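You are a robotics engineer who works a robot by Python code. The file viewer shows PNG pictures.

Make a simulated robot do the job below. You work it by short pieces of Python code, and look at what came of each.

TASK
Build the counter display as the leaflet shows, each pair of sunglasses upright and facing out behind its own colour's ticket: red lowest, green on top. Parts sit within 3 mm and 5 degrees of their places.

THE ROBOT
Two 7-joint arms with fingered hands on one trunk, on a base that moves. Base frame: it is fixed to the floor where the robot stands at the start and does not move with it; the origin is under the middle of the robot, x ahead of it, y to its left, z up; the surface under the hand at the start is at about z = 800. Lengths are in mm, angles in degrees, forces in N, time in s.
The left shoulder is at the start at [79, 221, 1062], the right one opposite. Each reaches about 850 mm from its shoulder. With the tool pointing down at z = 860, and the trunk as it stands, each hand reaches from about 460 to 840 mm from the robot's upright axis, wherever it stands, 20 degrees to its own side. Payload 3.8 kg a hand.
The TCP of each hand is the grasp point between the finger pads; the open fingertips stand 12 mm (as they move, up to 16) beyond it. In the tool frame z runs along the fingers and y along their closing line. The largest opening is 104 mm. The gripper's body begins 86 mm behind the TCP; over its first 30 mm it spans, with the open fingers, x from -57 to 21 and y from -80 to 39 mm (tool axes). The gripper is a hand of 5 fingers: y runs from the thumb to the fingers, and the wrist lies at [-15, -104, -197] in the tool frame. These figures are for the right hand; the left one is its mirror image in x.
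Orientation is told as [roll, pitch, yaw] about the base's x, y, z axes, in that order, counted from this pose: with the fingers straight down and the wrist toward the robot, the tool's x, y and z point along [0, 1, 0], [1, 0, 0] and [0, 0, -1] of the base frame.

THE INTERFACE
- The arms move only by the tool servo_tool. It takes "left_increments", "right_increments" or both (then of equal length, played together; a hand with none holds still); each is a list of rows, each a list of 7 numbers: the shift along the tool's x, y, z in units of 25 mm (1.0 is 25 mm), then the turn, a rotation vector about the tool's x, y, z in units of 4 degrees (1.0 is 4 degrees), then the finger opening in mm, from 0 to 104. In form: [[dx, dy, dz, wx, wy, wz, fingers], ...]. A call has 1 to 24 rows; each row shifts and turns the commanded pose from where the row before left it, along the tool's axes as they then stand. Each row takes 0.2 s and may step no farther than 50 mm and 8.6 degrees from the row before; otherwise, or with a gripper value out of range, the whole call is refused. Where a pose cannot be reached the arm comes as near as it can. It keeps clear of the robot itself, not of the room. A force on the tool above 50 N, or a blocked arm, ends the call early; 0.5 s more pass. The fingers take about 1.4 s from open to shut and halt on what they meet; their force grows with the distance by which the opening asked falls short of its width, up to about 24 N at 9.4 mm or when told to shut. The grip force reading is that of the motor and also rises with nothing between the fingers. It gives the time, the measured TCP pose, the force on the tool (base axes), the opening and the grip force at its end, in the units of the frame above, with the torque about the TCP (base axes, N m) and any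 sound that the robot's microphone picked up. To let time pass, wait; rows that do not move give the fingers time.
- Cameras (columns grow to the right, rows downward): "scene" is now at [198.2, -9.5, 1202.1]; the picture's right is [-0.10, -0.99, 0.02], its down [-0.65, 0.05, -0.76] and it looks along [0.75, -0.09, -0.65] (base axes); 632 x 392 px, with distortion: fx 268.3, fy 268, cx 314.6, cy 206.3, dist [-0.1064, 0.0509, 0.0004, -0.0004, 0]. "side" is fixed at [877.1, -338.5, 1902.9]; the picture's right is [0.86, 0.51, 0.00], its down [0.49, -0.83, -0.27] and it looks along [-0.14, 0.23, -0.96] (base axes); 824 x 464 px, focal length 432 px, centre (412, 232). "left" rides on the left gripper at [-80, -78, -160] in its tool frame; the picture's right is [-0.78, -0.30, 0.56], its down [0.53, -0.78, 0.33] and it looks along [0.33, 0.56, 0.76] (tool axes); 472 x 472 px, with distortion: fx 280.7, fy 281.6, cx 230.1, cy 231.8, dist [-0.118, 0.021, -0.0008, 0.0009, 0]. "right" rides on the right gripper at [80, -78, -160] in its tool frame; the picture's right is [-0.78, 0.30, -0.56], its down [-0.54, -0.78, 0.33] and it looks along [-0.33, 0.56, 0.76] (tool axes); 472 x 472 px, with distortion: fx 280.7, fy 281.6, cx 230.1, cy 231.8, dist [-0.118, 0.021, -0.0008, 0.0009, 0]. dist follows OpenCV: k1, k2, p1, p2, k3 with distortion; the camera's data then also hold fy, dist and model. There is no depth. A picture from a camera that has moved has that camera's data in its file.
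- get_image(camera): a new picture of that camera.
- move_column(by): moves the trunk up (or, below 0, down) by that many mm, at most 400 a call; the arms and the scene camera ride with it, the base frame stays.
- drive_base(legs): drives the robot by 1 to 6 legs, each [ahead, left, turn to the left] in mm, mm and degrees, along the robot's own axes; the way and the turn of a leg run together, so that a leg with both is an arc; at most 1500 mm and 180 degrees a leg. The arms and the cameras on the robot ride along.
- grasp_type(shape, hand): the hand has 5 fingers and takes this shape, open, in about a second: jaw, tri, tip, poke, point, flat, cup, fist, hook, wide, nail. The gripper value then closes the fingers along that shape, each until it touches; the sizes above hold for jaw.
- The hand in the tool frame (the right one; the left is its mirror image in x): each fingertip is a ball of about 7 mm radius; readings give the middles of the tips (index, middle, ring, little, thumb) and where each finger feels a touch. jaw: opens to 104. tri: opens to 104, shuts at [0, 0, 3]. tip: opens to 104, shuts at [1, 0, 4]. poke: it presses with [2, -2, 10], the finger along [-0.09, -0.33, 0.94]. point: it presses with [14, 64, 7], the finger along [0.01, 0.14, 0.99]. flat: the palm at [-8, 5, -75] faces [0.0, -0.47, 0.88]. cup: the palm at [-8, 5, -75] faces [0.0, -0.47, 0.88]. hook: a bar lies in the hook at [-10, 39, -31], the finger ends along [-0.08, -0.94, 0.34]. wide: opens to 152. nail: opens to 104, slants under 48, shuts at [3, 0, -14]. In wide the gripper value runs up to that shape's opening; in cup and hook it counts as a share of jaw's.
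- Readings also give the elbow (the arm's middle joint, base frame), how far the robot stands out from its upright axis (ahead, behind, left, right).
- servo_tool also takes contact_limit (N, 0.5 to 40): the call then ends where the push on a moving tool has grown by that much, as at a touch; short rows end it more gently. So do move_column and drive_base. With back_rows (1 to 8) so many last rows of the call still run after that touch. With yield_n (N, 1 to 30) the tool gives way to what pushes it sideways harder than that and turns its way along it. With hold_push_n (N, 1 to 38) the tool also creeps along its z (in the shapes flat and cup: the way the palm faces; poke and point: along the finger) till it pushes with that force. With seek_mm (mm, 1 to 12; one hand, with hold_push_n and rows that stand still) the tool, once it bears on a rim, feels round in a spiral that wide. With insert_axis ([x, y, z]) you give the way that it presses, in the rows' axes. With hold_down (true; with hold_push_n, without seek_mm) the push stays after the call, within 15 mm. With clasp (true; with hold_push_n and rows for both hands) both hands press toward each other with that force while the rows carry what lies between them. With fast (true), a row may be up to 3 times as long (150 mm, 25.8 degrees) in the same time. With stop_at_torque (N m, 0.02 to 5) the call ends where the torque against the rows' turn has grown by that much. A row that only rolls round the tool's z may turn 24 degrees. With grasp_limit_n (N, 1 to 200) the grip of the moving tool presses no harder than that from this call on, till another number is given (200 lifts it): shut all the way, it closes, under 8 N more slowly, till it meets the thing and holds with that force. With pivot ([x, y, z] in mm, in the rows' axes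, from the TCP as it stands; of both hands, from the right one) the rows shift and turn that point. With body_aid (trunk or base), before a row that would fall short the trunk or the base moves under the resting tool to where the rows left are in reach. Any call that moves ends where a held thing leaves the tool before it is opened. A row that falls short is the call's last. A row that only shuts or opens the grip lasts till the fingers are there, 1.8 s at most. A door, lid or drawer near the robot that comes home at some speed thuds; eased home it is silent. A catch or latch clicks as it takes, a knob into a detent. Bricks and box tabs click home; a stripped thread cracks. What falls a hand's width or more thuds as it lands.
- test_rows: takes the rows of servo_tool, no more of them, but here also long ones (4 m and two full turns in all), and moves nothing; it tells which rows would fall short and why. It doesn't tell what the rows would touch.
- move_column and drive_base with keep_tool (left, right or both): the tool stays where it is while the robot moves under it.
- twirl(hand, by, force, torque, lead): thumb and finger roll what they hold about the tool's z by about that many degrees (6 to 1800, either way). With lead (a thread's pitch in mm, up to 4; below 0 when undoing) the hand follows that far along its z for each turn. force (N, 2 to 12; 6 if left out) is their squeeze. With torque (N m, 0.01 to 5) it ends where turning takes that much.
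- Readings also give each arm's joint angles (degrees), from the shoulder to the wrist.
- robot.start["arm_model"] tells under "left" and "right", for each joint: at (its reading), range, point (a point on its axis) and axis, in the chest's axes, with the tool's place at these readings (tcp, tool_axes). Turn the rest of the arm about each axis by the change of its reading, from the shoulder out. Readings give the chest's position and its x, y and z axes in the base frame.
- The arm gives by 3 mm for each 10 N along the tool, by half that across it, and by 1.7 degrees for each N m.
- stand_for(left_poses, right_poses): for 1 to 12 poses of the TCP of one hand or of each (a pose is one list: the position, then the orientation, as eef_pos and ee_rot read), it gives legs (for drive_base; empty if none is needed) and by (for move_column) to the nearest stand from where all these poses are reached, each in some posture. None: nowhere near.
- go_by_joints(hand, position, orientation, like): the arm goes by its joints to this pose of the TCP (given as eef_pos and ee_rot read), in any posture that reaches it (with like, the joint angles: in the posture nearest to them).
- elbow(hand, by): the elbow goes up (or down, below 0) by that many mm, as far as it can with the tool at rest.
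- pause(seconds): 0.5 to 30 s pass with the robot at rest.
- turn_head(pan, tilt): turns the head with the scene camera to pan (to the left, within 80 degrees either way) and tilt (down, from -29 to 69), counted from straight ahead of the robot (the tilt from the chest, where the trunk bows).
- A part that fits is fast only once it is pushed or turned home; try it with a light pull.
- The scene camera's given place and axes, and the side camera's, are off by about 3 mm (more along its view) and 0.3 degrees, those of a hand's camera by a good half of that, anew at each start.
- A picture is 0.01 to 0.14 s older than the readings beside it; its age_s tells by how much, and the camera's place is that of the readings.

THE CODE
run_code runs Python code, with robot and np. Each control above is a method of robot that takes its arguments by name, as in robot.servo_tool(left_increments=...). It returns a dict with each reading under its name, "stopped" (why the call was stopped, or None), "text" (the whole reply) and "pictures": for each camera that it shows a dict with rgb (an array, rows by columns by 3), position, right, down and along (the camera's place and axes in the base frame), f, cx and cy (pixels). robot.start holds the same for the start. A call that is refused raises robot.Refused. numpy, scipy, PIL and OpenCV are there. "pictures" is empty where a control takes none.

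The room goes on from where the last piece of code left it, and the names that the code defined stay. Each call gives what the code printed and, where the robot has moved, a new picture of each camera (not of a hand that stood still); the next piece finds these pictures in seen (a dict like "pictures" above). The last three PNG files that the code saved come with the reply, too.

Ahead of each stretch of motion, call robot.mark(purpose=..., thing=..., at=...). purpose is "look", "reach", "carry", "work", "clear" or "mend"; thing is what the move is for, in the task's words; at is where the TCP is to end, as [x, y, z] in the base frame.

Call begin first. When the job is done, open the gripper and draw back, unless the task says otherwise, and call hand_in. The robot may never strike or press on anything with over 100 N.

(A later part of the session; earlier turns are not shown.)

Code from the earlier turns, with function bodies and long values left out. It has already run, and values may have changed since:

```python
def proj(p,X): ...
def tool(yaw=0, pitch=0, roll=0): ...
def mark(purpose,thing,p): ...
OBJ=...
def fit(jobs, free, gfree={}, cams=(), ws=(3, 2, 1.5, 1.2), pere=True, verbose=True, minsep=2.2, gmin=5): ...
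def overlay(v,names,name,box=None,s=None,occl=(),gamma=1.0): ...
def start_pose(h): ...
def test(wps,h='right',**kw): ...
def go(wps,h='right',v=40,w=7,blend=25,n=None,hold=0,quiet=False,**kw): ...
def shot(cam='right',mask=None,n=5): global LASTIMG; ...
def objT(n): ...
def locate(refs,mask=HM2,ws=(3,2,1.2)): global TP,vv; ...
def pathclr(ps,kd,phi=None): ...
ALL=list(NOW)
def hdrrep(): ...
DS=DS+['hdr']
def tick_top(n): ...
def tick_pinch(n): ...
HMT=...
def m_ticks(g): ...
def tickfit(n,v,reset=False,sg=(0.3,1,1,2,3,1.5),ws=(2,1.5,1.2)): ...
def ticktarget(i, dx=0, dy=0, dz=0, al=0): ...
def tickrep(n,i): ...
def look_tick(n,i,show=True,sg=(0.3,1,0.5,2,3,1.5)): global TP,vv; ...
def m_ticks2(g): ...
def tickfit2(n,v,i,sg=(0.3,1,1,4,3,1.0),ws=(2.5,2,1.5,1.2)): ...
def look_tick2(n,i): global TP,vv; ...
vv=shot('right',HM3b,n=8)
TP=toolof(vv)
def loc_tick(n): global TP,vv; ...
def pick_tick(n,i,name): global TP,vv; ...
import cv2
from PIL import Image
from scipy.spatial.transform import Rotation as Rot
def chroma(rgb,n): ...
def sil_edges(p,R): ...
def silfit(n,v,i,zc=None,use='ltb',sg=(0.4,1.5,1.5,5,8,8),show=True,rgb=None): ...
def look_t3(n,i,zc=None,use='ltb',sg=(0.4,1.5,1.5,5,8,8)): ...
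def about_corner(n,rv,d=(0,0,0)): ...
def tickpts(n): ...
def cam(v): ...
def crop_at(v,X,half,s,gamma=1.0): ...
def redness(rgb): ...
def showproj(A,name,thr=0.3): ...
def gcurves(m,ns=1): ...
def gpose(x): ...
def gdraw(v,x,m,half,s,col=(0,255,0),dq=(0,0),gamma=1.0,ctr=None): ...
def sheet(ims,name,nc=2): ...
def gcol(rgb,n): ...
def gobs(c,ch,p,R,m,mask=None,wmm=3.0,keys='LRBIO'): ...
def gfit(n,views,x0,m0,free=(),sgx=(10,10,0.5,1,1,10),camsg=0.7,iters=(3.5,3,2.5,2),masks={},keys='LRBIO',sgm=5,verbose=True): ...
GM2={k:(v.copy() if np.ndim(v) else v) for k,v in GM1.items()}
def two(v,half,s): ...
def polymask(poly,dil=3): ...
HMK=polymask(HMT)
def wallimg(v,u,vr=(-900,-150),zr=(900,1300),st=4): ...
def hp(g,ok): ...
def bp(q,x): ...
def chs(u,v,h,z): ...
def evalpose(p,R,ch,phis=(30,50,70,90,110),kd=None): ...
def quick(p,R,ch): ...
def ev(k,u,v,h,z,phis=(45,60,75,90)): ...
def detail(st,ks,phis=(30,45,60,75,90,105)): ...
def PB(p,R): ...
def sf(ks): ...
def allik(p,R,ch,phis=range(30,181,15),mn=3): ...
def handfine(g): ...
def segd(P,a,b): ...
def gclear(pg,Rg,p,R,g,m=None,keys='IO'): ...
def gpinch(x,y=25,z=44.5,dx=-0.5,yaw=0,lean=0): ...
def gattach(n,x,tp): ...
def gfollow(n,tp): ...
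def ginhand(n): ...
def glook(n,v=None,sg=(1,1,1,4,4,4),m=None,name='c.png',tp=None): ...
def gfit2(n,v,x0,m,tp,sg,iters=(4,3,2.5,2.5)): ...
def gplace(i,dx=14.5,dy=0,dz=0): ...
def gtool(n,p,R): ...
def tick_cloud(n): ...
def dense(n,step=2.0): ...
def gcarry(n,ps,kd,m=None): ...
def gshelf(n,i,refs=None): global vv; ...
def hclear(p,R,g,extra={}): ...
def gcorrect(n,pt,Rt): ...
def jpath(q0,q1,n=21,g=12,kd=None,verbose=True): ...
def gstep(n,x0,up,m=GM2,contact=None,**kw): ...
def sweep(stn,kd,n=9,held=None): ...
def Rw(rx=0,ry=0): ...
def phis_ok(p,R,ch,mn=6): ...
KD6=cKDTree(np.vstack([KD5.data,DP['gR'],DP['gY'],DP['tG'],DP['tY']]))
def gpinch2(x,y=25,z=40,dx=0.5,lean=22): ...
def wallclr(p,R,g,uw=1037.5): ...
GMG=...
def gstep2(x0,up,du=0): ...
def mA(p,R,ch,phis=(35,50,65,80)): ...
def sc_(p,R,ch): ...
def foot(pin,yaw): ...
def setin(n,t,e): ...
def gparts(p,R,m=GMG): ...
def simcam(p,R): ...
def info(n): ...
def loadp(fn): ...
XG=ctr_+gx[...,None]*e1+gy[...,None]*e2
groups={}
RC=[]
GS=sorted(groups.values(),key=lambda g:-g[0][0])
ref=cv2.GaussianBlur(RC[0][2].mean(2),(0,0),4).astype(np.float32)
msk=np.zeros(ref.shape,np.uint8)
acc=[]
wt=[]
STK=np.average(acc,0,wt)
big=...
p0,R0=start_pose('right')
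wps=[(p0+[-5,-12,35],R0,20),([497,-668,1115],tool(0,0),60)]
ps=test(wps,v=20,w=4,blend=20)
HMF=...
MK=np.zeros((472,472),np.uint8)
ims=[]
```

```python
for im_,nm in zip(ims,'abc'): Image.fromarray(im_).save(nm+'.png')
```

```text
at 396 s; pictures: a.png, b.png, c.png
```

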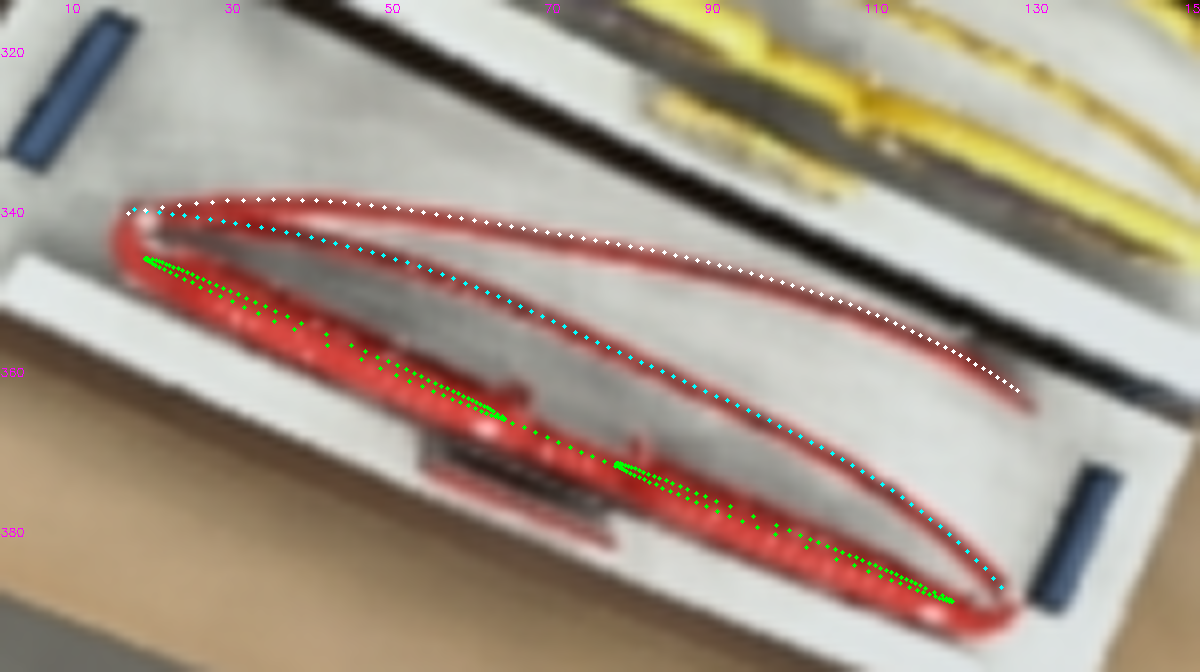

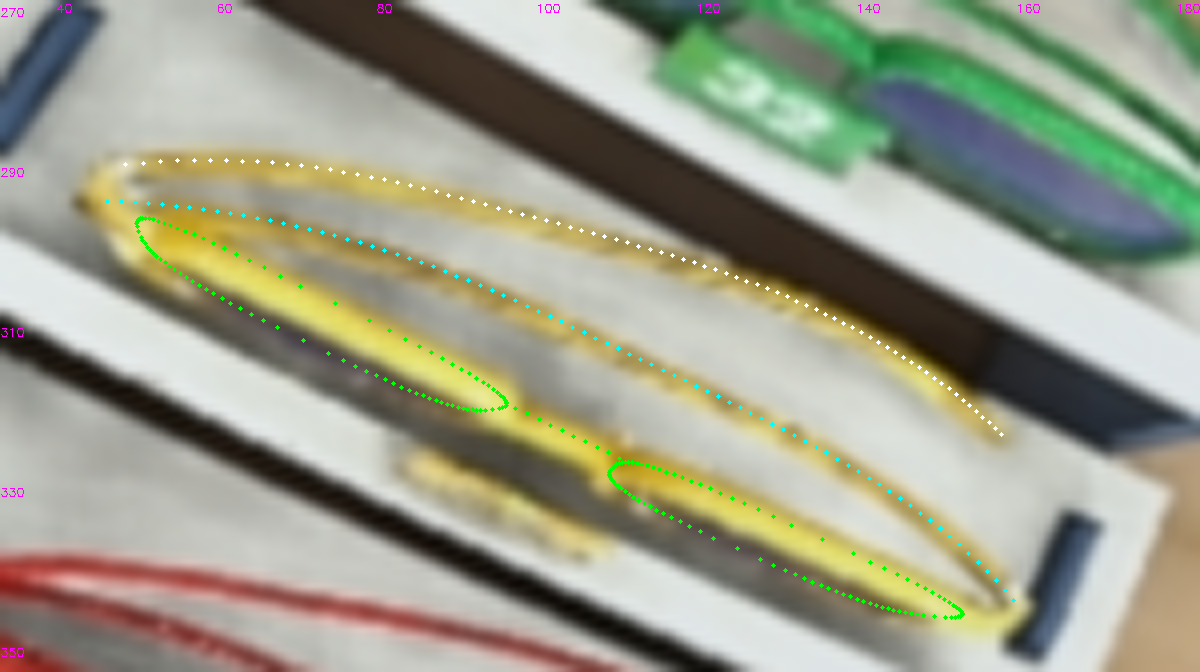

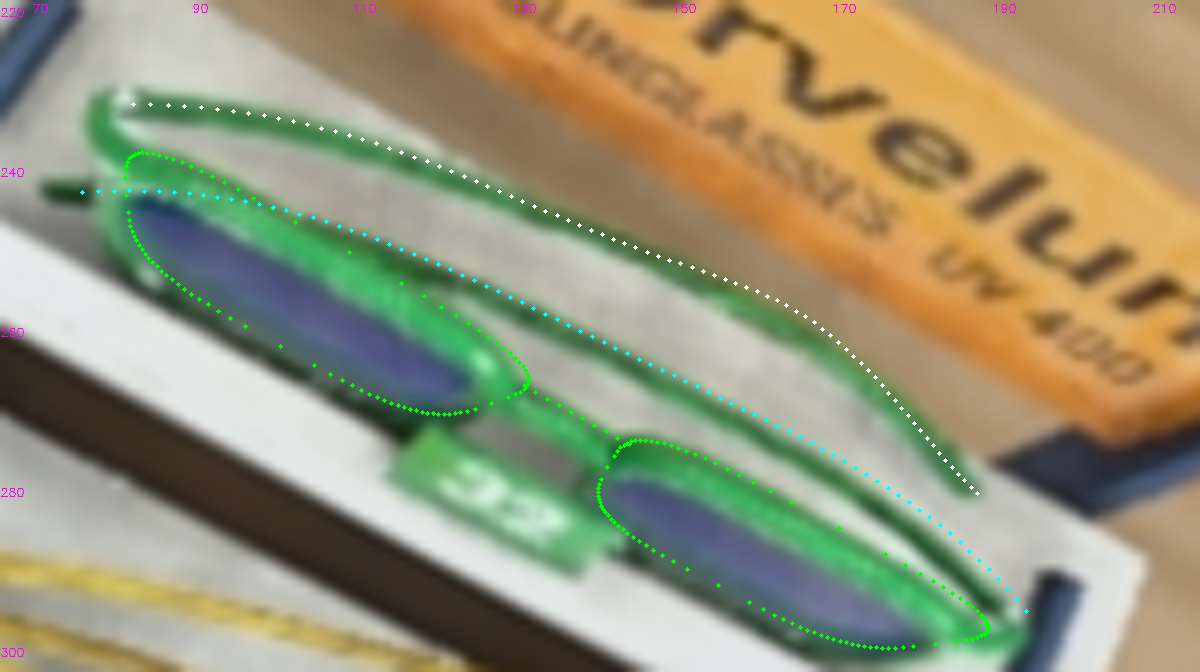

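```python
gcol0=gcol
def gcol(rgb,n):
    im=rgb.astype(float); r,g,b=im[...,0],im[...,1],im[...,2]
    if n=='gR': return np.clip((r-(g+b)/2-10)/90,0,1.5)
    if n=='gG': return np.clip((g-(r+b)/2-4)/45,0,1.5)
    if n=='gY': return np.clip(((r+g)/2-b-14)/70,0,1.5)
vF=shot('right',HMF,20)
import copy
keepO=copy.deepcopy({n:OBJ[n][1] for n in DS})
fit([(vF,['base','sL','sR','shA','shB','shC','hdr','hold2'],ALL)],{},ws=(3,2,1.2,1.0))
print(vF.e.round(2))
overlay(vF,['base','sL','sR','shA','shB','shC','hdr'],'a.png',box=(0,155,255,420),s=5.2,occl=ALL)
def meas3(vs,masks,m_=GM2):
    out={}
    for i,n in enumerate(('gR','gY','gG')):
        pt,Rt=gplace(i); x0=np.r_[pt,0,0,np.degrees(np.arctan2(Rt[1,0],Rt[0,0]))]
        x,_,dq=gfit(n,vs,x0,m_,sgx=(5,5,0.2,.1,.2,3),camsg=0.05,masks=masks,iters=(3,2.5,2,2))
        pg,Rg=gpose(x); print(n,'vs place',(Rt.T@(pg-pt)).round(1),Rot.from_matrix(Rt.T@Rg).as_euler('xyz',degrees=True).round(1)); out[n]=x
    return out
X3=meas3([vF],{0:MK>0})
sheet([gdraw(vF,X3[n],GM2,(75,42),7) for n in X3],'b.png',nc=1)
```

```text
right:1092/0.24 
[ 0.1  1.2  1.2 -0.1 -0.1  0.1]
gR obs [131] rms 0.31 pose [407.46, -630.87, 854.35, -0.01, 1.2, -0.0] sd [0.14, 0.59, 0.21, 0.1, 0.23, 0.1] dq [[0.0, 0.0]]
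gR vs place [-1.6 -1.6  0.1] [-0.2  1.3 -0.4]
gY obs [67] rms 0.15 pose [464.31, -629.33, 901.82, -0.0, 0.02, 1.05] sd [0.19, 1.12, 0.2, 0.1, 0.19, 0.38] dq [[-0.0, 0.0]]
gY vs place [-0.9  0.8 -0. ] [-0.1 -0.6  0.6]
gG obs [89] rms 0.34 pose [519.03, -627.8, 949.95, -0.02, -0.69, -0.12] sd [0.16, 0.51, 0.24, 0.1, 0.38, 0.15] dq [[0.0, -0.0]]
gG vs place [-1.8  1.4  0.1] [-0.2 -0.5 -0.6]
at 396 s; pictures: a.png, b.png
```

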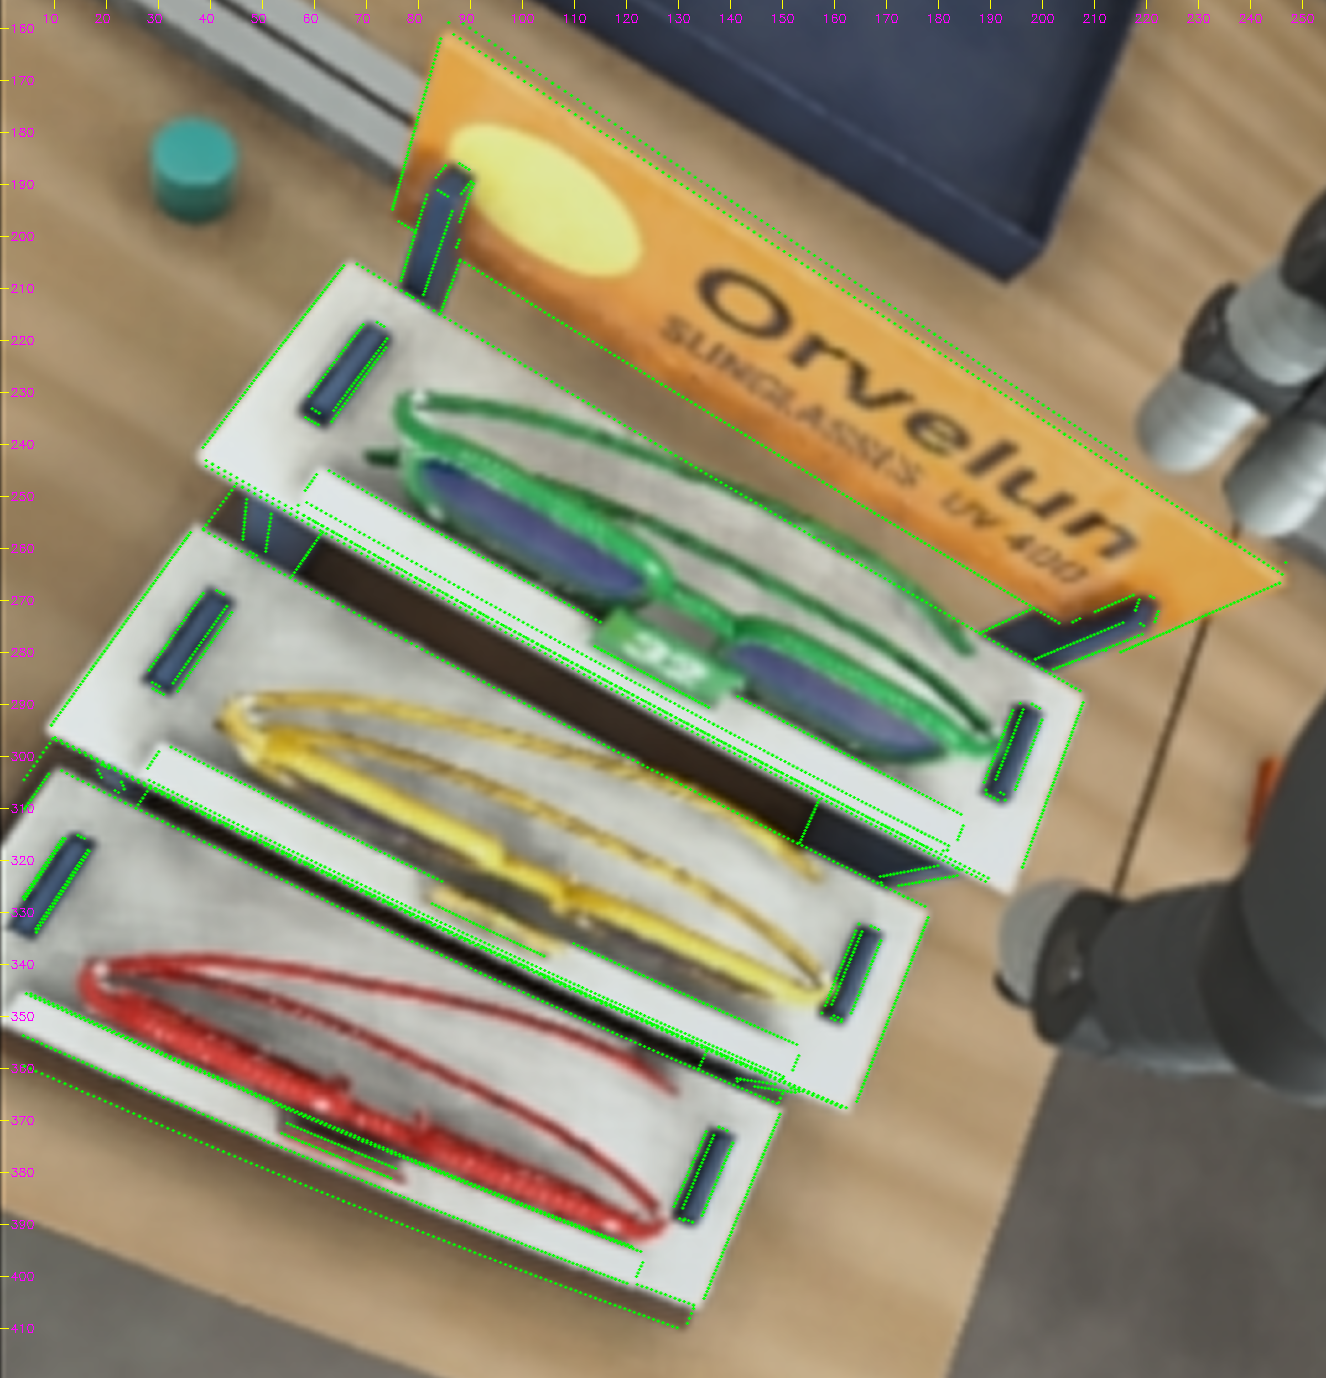

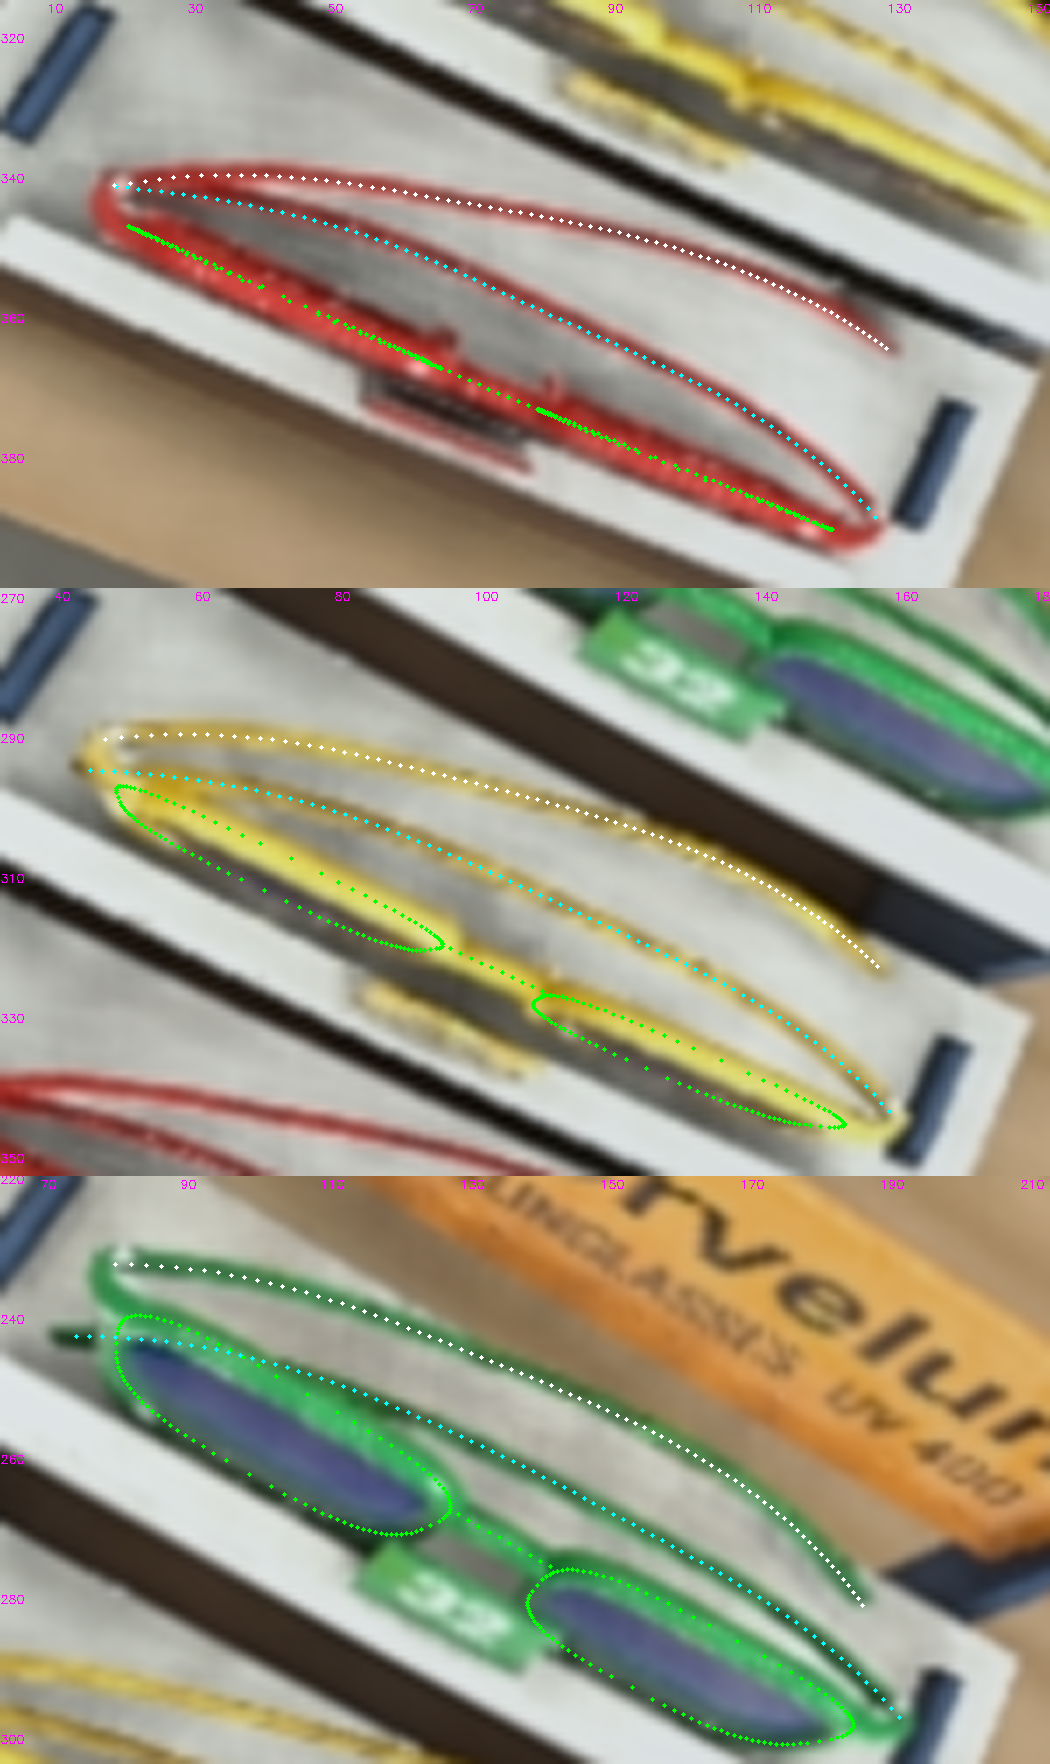

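```python
vS=shot('side',None,30)
fit([(vS,['base','sL','sR','shA','shB','shC','hdr','hold2','hold1'],ALL)],{},ws=(2,1.5,1.0))
def topview(v_,i,zz,S=8,xr=(-22,48),yr=(-105,105)):
    c_=cam(v_); pt,Rt=gplace(i); ys=np.arange(yr[1],yr[0],-1/S); xs=np.arange(xr[1],xr[0],-1/S)
    Y,X=np.meshgrid(ys,xs); P3=np.stack([X,Y,0*X+zz],-1)@Rt.T+pt; q=proj(c_,P3).astype(np.float32)
    return cv2.remap(c_['rgb'],q[...,0],q[...,1],cv2.INTER_LANCZOS4),xs,ys
ims=[]
for i in (2,1,0):
    im_,xs,ys=topview(vF,i,40.4)
    for yy in (-70,0,70): cv2.line(im_,(int((105-yy)*8),0),(int((105-yy)*8),im_.shape[0]),(255,0,255),1)
    cv2.line(im_,(0,48*8),(im_.shape[1],48*8),(255,0,255),1); ims.append(im_)
sheet(ims,'a.png',nc=1)
ims=[]
for i in (2,1,0):
    im_,xs,ys=topview(vS,i,40.4)
    for yy in (-70,0,70): cv2.line(im_,(int((105-yy)*8),0),(int((105-yy)*8),im_.shape[0]),(255,0,255),1)
    cv2.line(im_,(0,48*8),(im_.shape[1],48*8),(255,0,255),1); ims.append(im_)
sheet(ims,'b.png',nc=1)
overlay(vS,['base','sL','sR','shA','shB','shC','hdr'],'c.png',box=(225,290,350,425),s=10,occl=ALL)
```

```text
side:430/0.20
at 396 s; pictures: a.png, b.png, c.png
```

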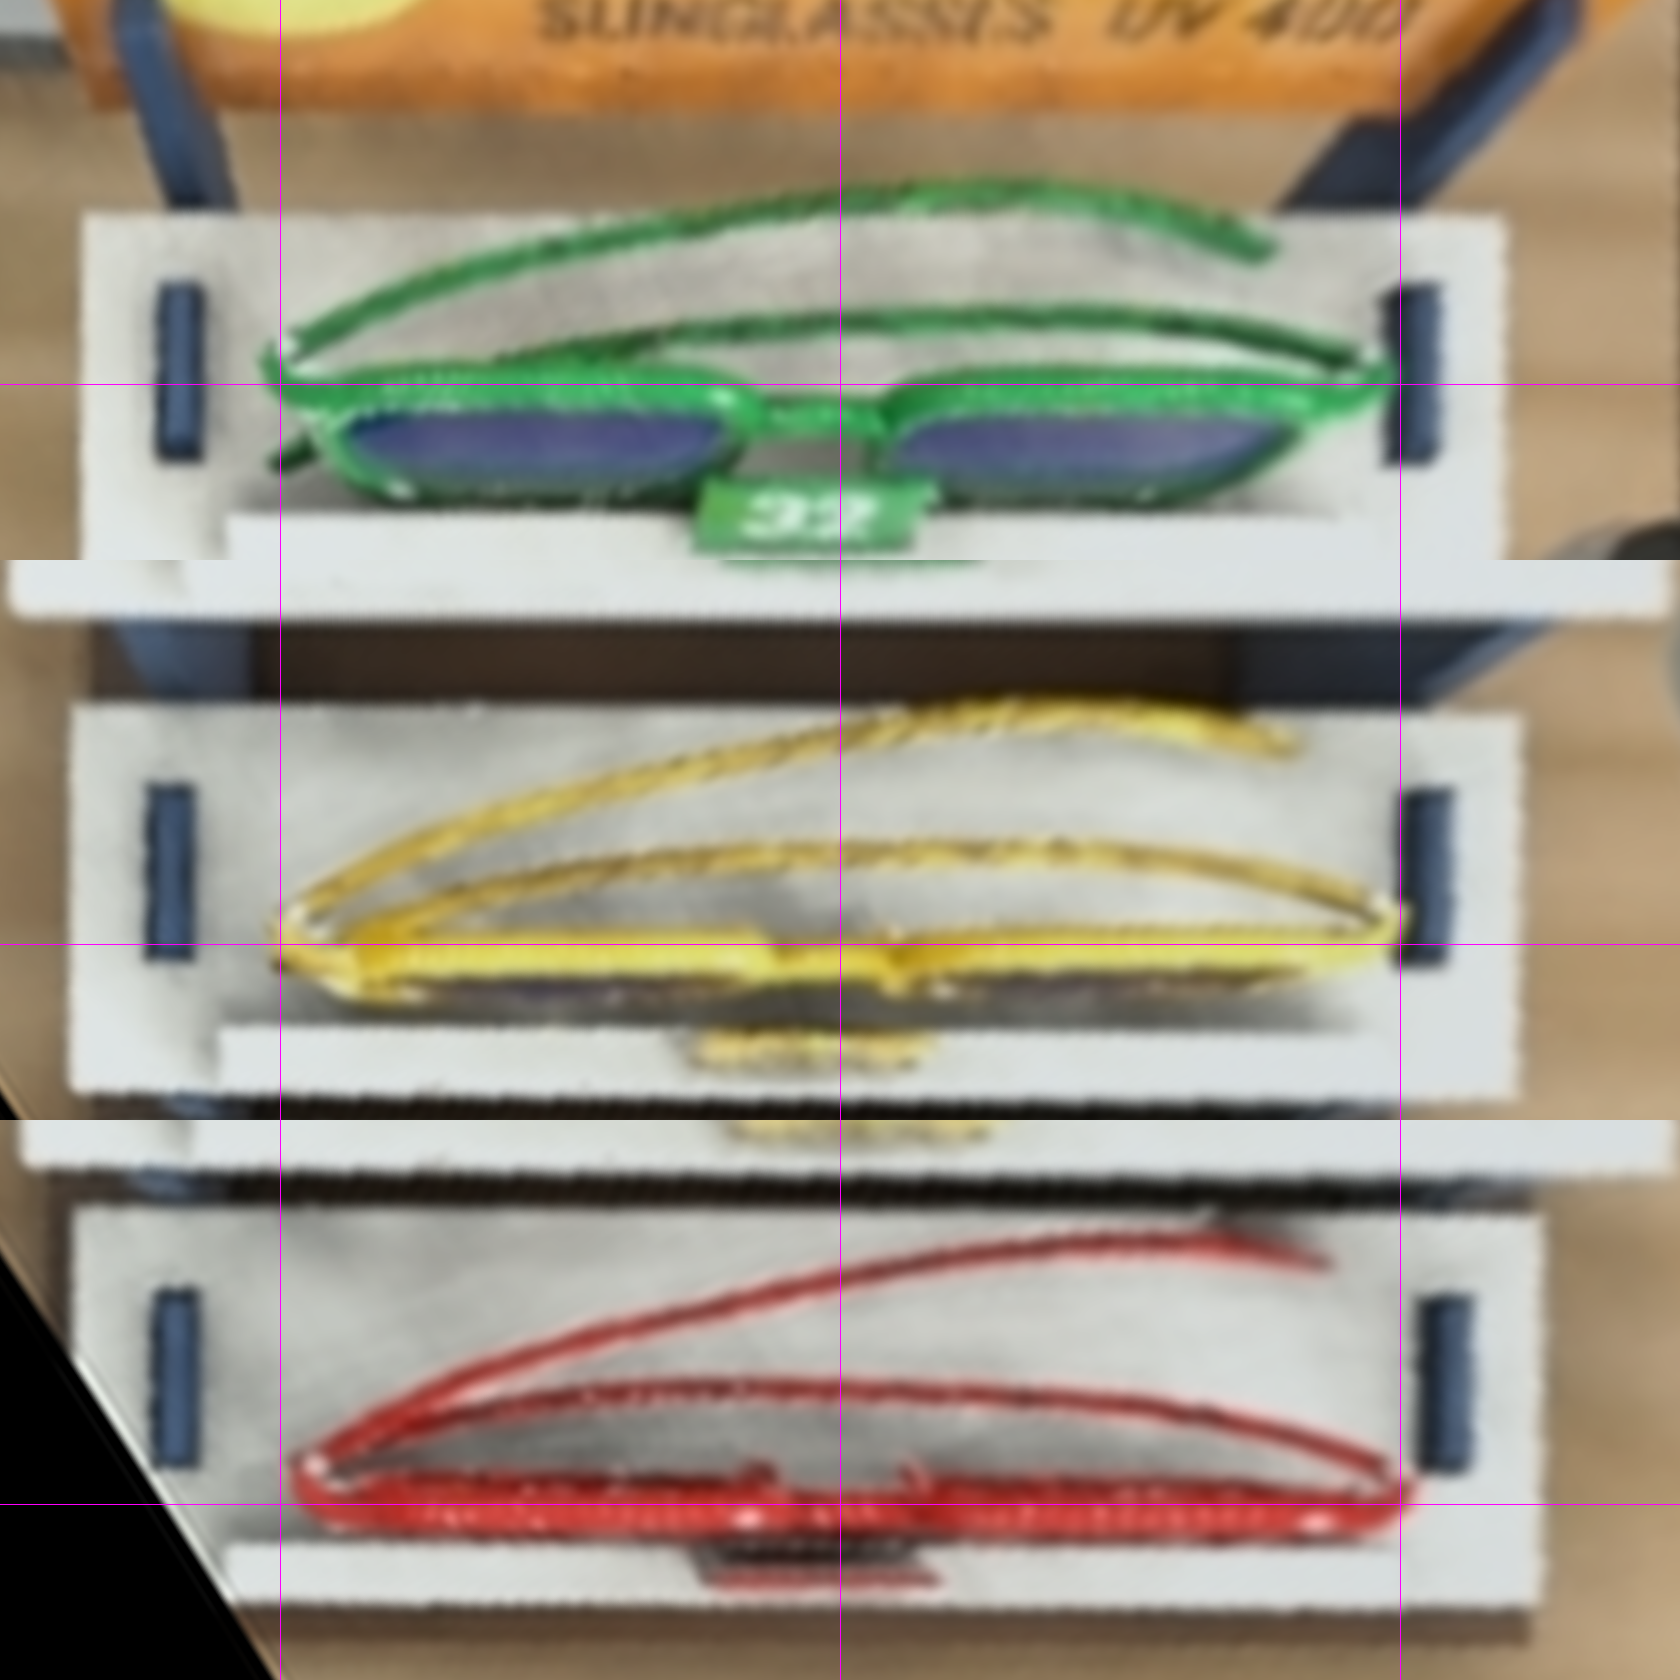

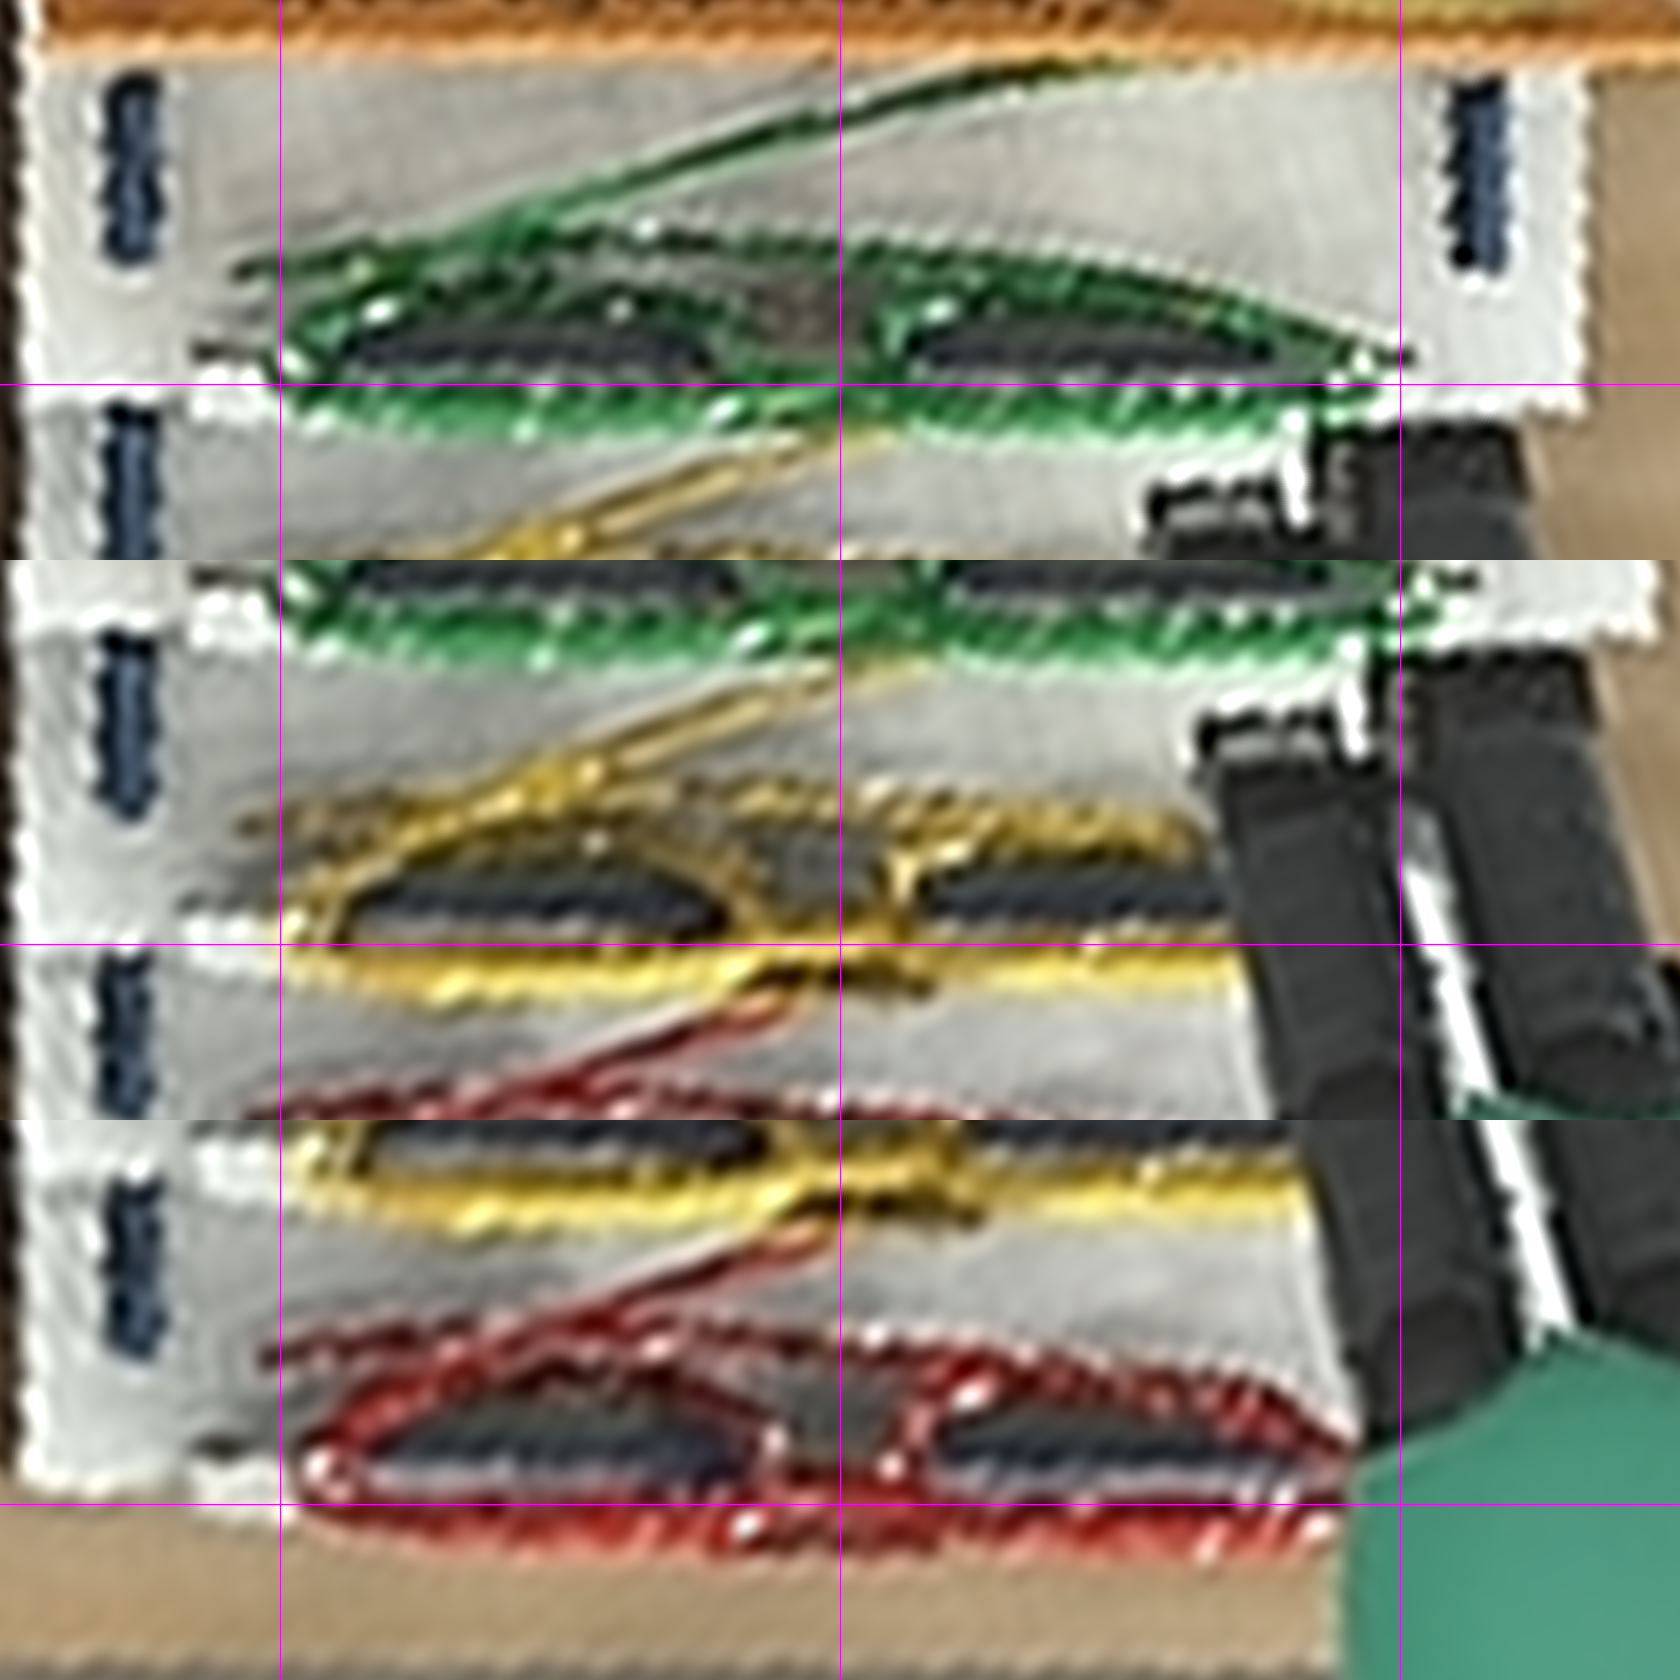

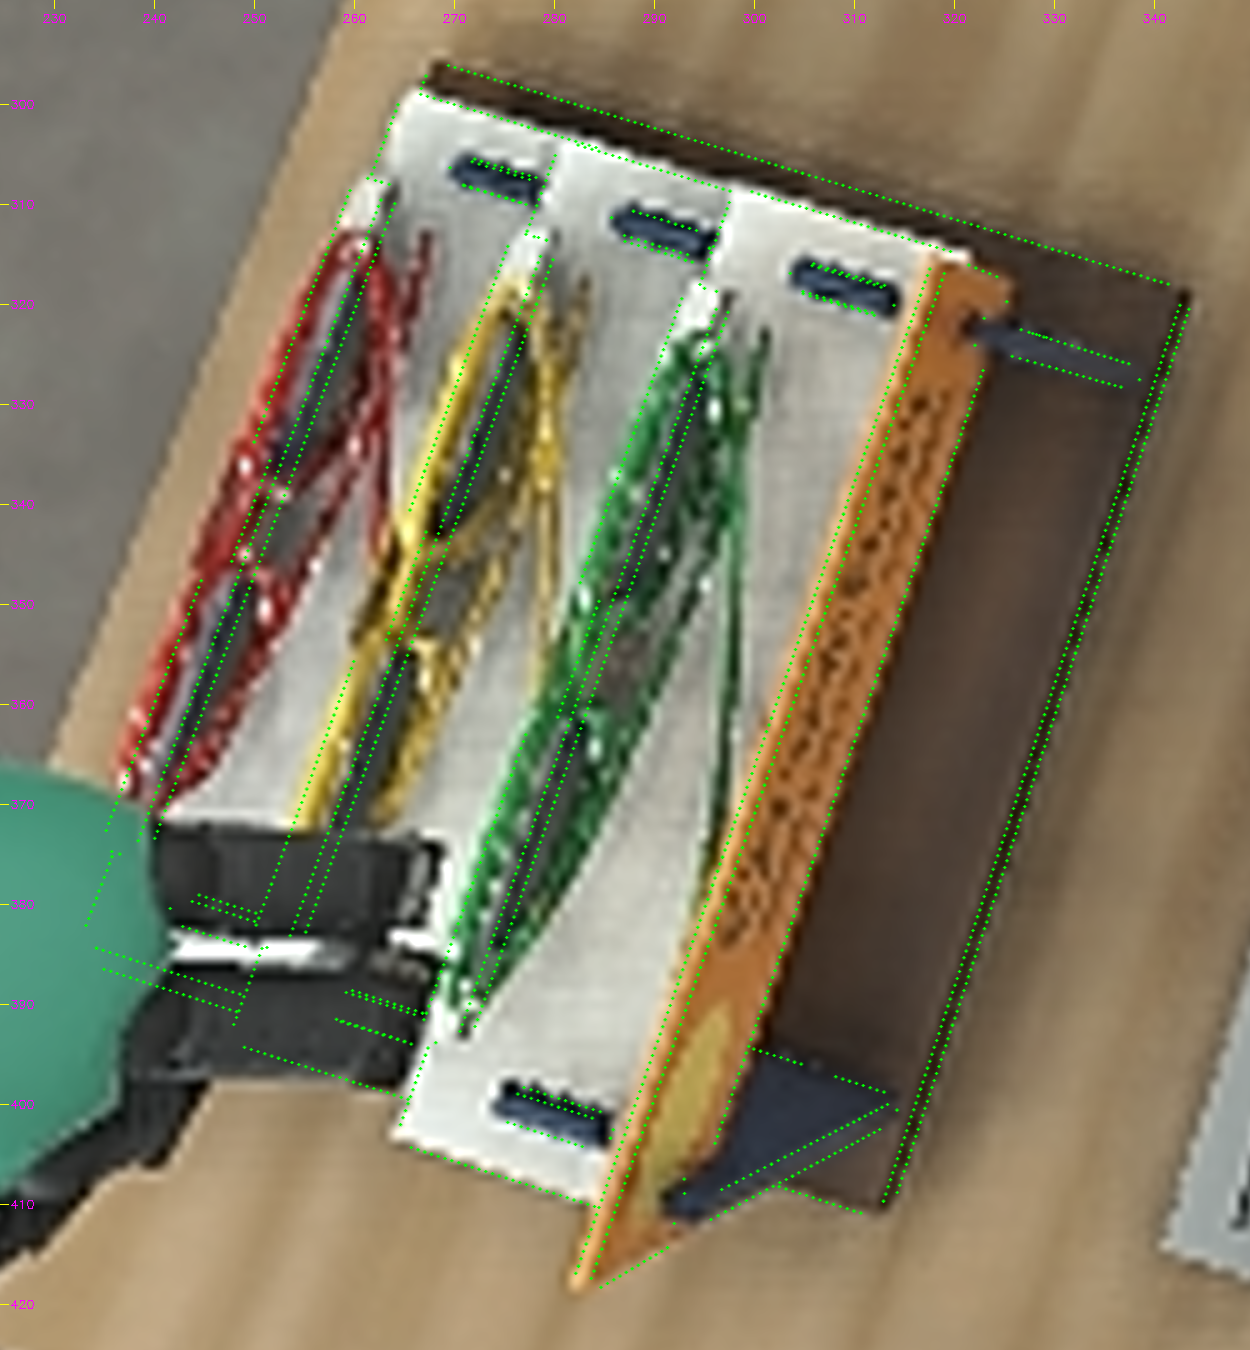

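```python
keepO=copy.deepcopy({n:list(OBJ[n][1]) for n in DS}); keepE=vF.e.copy()
pb,Rb=objT('base')
def relb():
    pb,Rb=objT('base')
    for n in DS:
        p_,R_=objT(n); print(n,(Rb.T@(p_-pb)).round(2),Rot.from_matrix(Rb.T@R_).as_euler('xyz',degrees=True).round(2))
relb(); print(pb,Rot.from_matrix(Rb).as_euler('xyz',degrees=True))
sgp=(0.7,0.7,0.2,0.1,0.3,0.3)
fit([(vF,DS,ALL),(vS,DS,ALL)],{n:sgp for n in ('shA','shB','shC')}|{'base':(0.7,0.7,0,0,0,0.3),'hdr':(0.7,0.7,0.3,0.2,1,0.3),'sL':(0.5,0.5,0,0.3,0,0.2),'sR':(0.5,0.5,0,0.3,0,0.2)},cams=('side',),ws=(1.5,1.2,1.0))
relb()
```

```text
base [0. 0. 0.] [0. 0. 0.]
sL [ 2.5 88.  14.8] [ 0.   0.  -0.1]
sR [  2.4 -88.   14.8] [ 0.1  0.  -0. ]
shA [-64.1   0.6  46.2] [ 0.1 -0.1  0.1]
shB [-8.  -0.7 93.6] [0.1 0.7 0.1]
shC [ 47.8   0.  141.8] [ 0.1 -0.2  0.1]
hold2 [182.4  89.    0. ] [ 0.   0.  -0.2]
hdr [ 85.8  -0.7 155.3] [-0.4  1.4 -0.2]
[ 485.7 -629.3  801.9] [0.  0.  0.3]
right:1063/0.13 side:376/0.15 
  shA [421.46, -629.17, 46.29, 0.15, -0.23, 0.04] sd [0.21, 0.31, 0.19, 0.1, 0.29, 0.11]
  shB [477.71, -629.14, 93.63, 0.06, 0.46, -0.01] sd [0.2, 0.27, 0.19, 0.1, 0.27, 0.1]
  shC [533.35, -628.68, 141.81, 0.12, -0.03, 0.36] sd [0.21, 0.26, 0.18, 0.1, 0.25, 0.11]
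  base [485.74, -629.52, 0, 0, 0, 0.21] sd [0.25, 0.32, 0.12]
  hdr [572.02, -629.3, 155.39, -0.37, 1.36, 0.1] sd [0.23, 0.31, 0.26, 0.17, 0.17, 0.13]
  sL [487.68, -540.99, 14.75, 0.0, 0, 0.1] sd [0.28, 0.34, 0.18, 0.15]
  sR [488.38, -717.21, 14.75, -0.0, 0, 0.29] sd [0.33, 0.36, 0.19, 0.17]
  side [-0.19, 0.7, -1.75, 0.19, 0.02, -0.19]
base [0. 0. 0.] [0. 0. 0.]
sL [ 2.3 88.5 14.8] [ 0.  -0.  -0.1]
sR [  2.3 -87.7  14.8] [-0.   0.   0.1]
shA [-64.3   0.6  46.3] [ 0.1 -0.2 -0.2]
shB [-8.   0.4 93.6] [ 0.1  0.5 -0.2]
shC [ 47.6   0.7 141.8] [ 0.1 -0.   0.1]
hold2 [182.1  89.6   0. ] [ 0.   0.  -0.1]
hdr [ 86.3  -0.1 155.4] [-0.4  1.4 -0.1]
at 396 s; pictures: none, as the robot has not moved
```

```python
GPg=np.array([518.9,-627.55,949.8,0,0,-0.1])
pp=np.array([518.7,-627.55+25,993.3]); Rp=Rot.from_euler('xyz',[-1,-0.6,0],degrees=True).as_matrix()@tool(0,0)
for dz in (30,22,15,10,5,0): print(dz,hclear(pp+[0,0,dz],Rp,11),hclear(pp+[2.2,-1.7,dz],Rp,9))
wps=[(pp+[-6,-8,62],Rp,11),(pp+[-0.5,0.8,24],Rp,11)]
ps=test(wps,v=18,w=4,blend=15); print([hclear(p,R,g) for p,R,g in ps])
mark('mend','green sunglasses',pp)
r=go(wps,v=18,w=4,blend=15)
locate(DS,HMT)
x,_,dq=gfit('gG',[vv],GPg,GM2,sgx=(5,5,0.2,.1,.2,3),camsg=0.05,masks={0:HMK},iters=(3,2.5,2))
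print('d',(pp-TP[0]).round(1))
sheet([gdraw(vv,GPg,GM2,(90,65),7)],'c.png',nc=1)
```

```text
30 {'hdr': 14.7} {'hdr': 13.5}
22 {'hdr': 9.1} {'hdr': 8.0}
15 {'hdr': 5.4, 'tG': 23.5} {'hdr': 4.0, 'tG': 22.5}
10 {'hdr': 4.4, 'tG': 19.0} {'hdr': 2.9, 'tG': 17.9}
5 {'hdr': 5.0, 'tG': 14.8} {'hdr': 3.5, 'tG': 13.4}
0 {'shC': 24.6, 'hdr': 6.1, 'tG': 10.9} {'shC': 24.8, 'hdr': 4.6, 'tG': 9.2}
9 rows: every row is in reach
[{}, {}, {}, {}, {}, {}, {'hdr': 21.8}, {'hdr': 14.9}, {'hdr': 10.9}]
t 397.8 stop None | p [ 517.1 -603.4 1018.2] rpy [-0.7 -0.4  0.1] F [ 0.4 -0.1  0.1] T [0.0, 0.02, 0.0] gap 11.9 gf 0.0 q [-31, 23, 70, 126, 56, -86, -12] E [ 139. -532. 1051.]
   > right joints allow a turn about the tool's z of: [70.0, -150.0]
   > stops so far: 1
tool [ 517.4 -604.9 1018. ] [-0.8 -0.4  0.2] e [0.27, 0.86, -1.09, 0.02, -0.07, 0.01]
gG obs [24] rms 0.18 pose [519.16, -628.27, 949.79, -0.0, -0.04, -0.64] sd [0.35, 0.54, 0.2, 0.1, 0.19, 0.47] dq [[-0.0, -0.0]]
d [  1.3   2.4 -24.7]
at 398 s; pictures: scene, right, side, c.png
```

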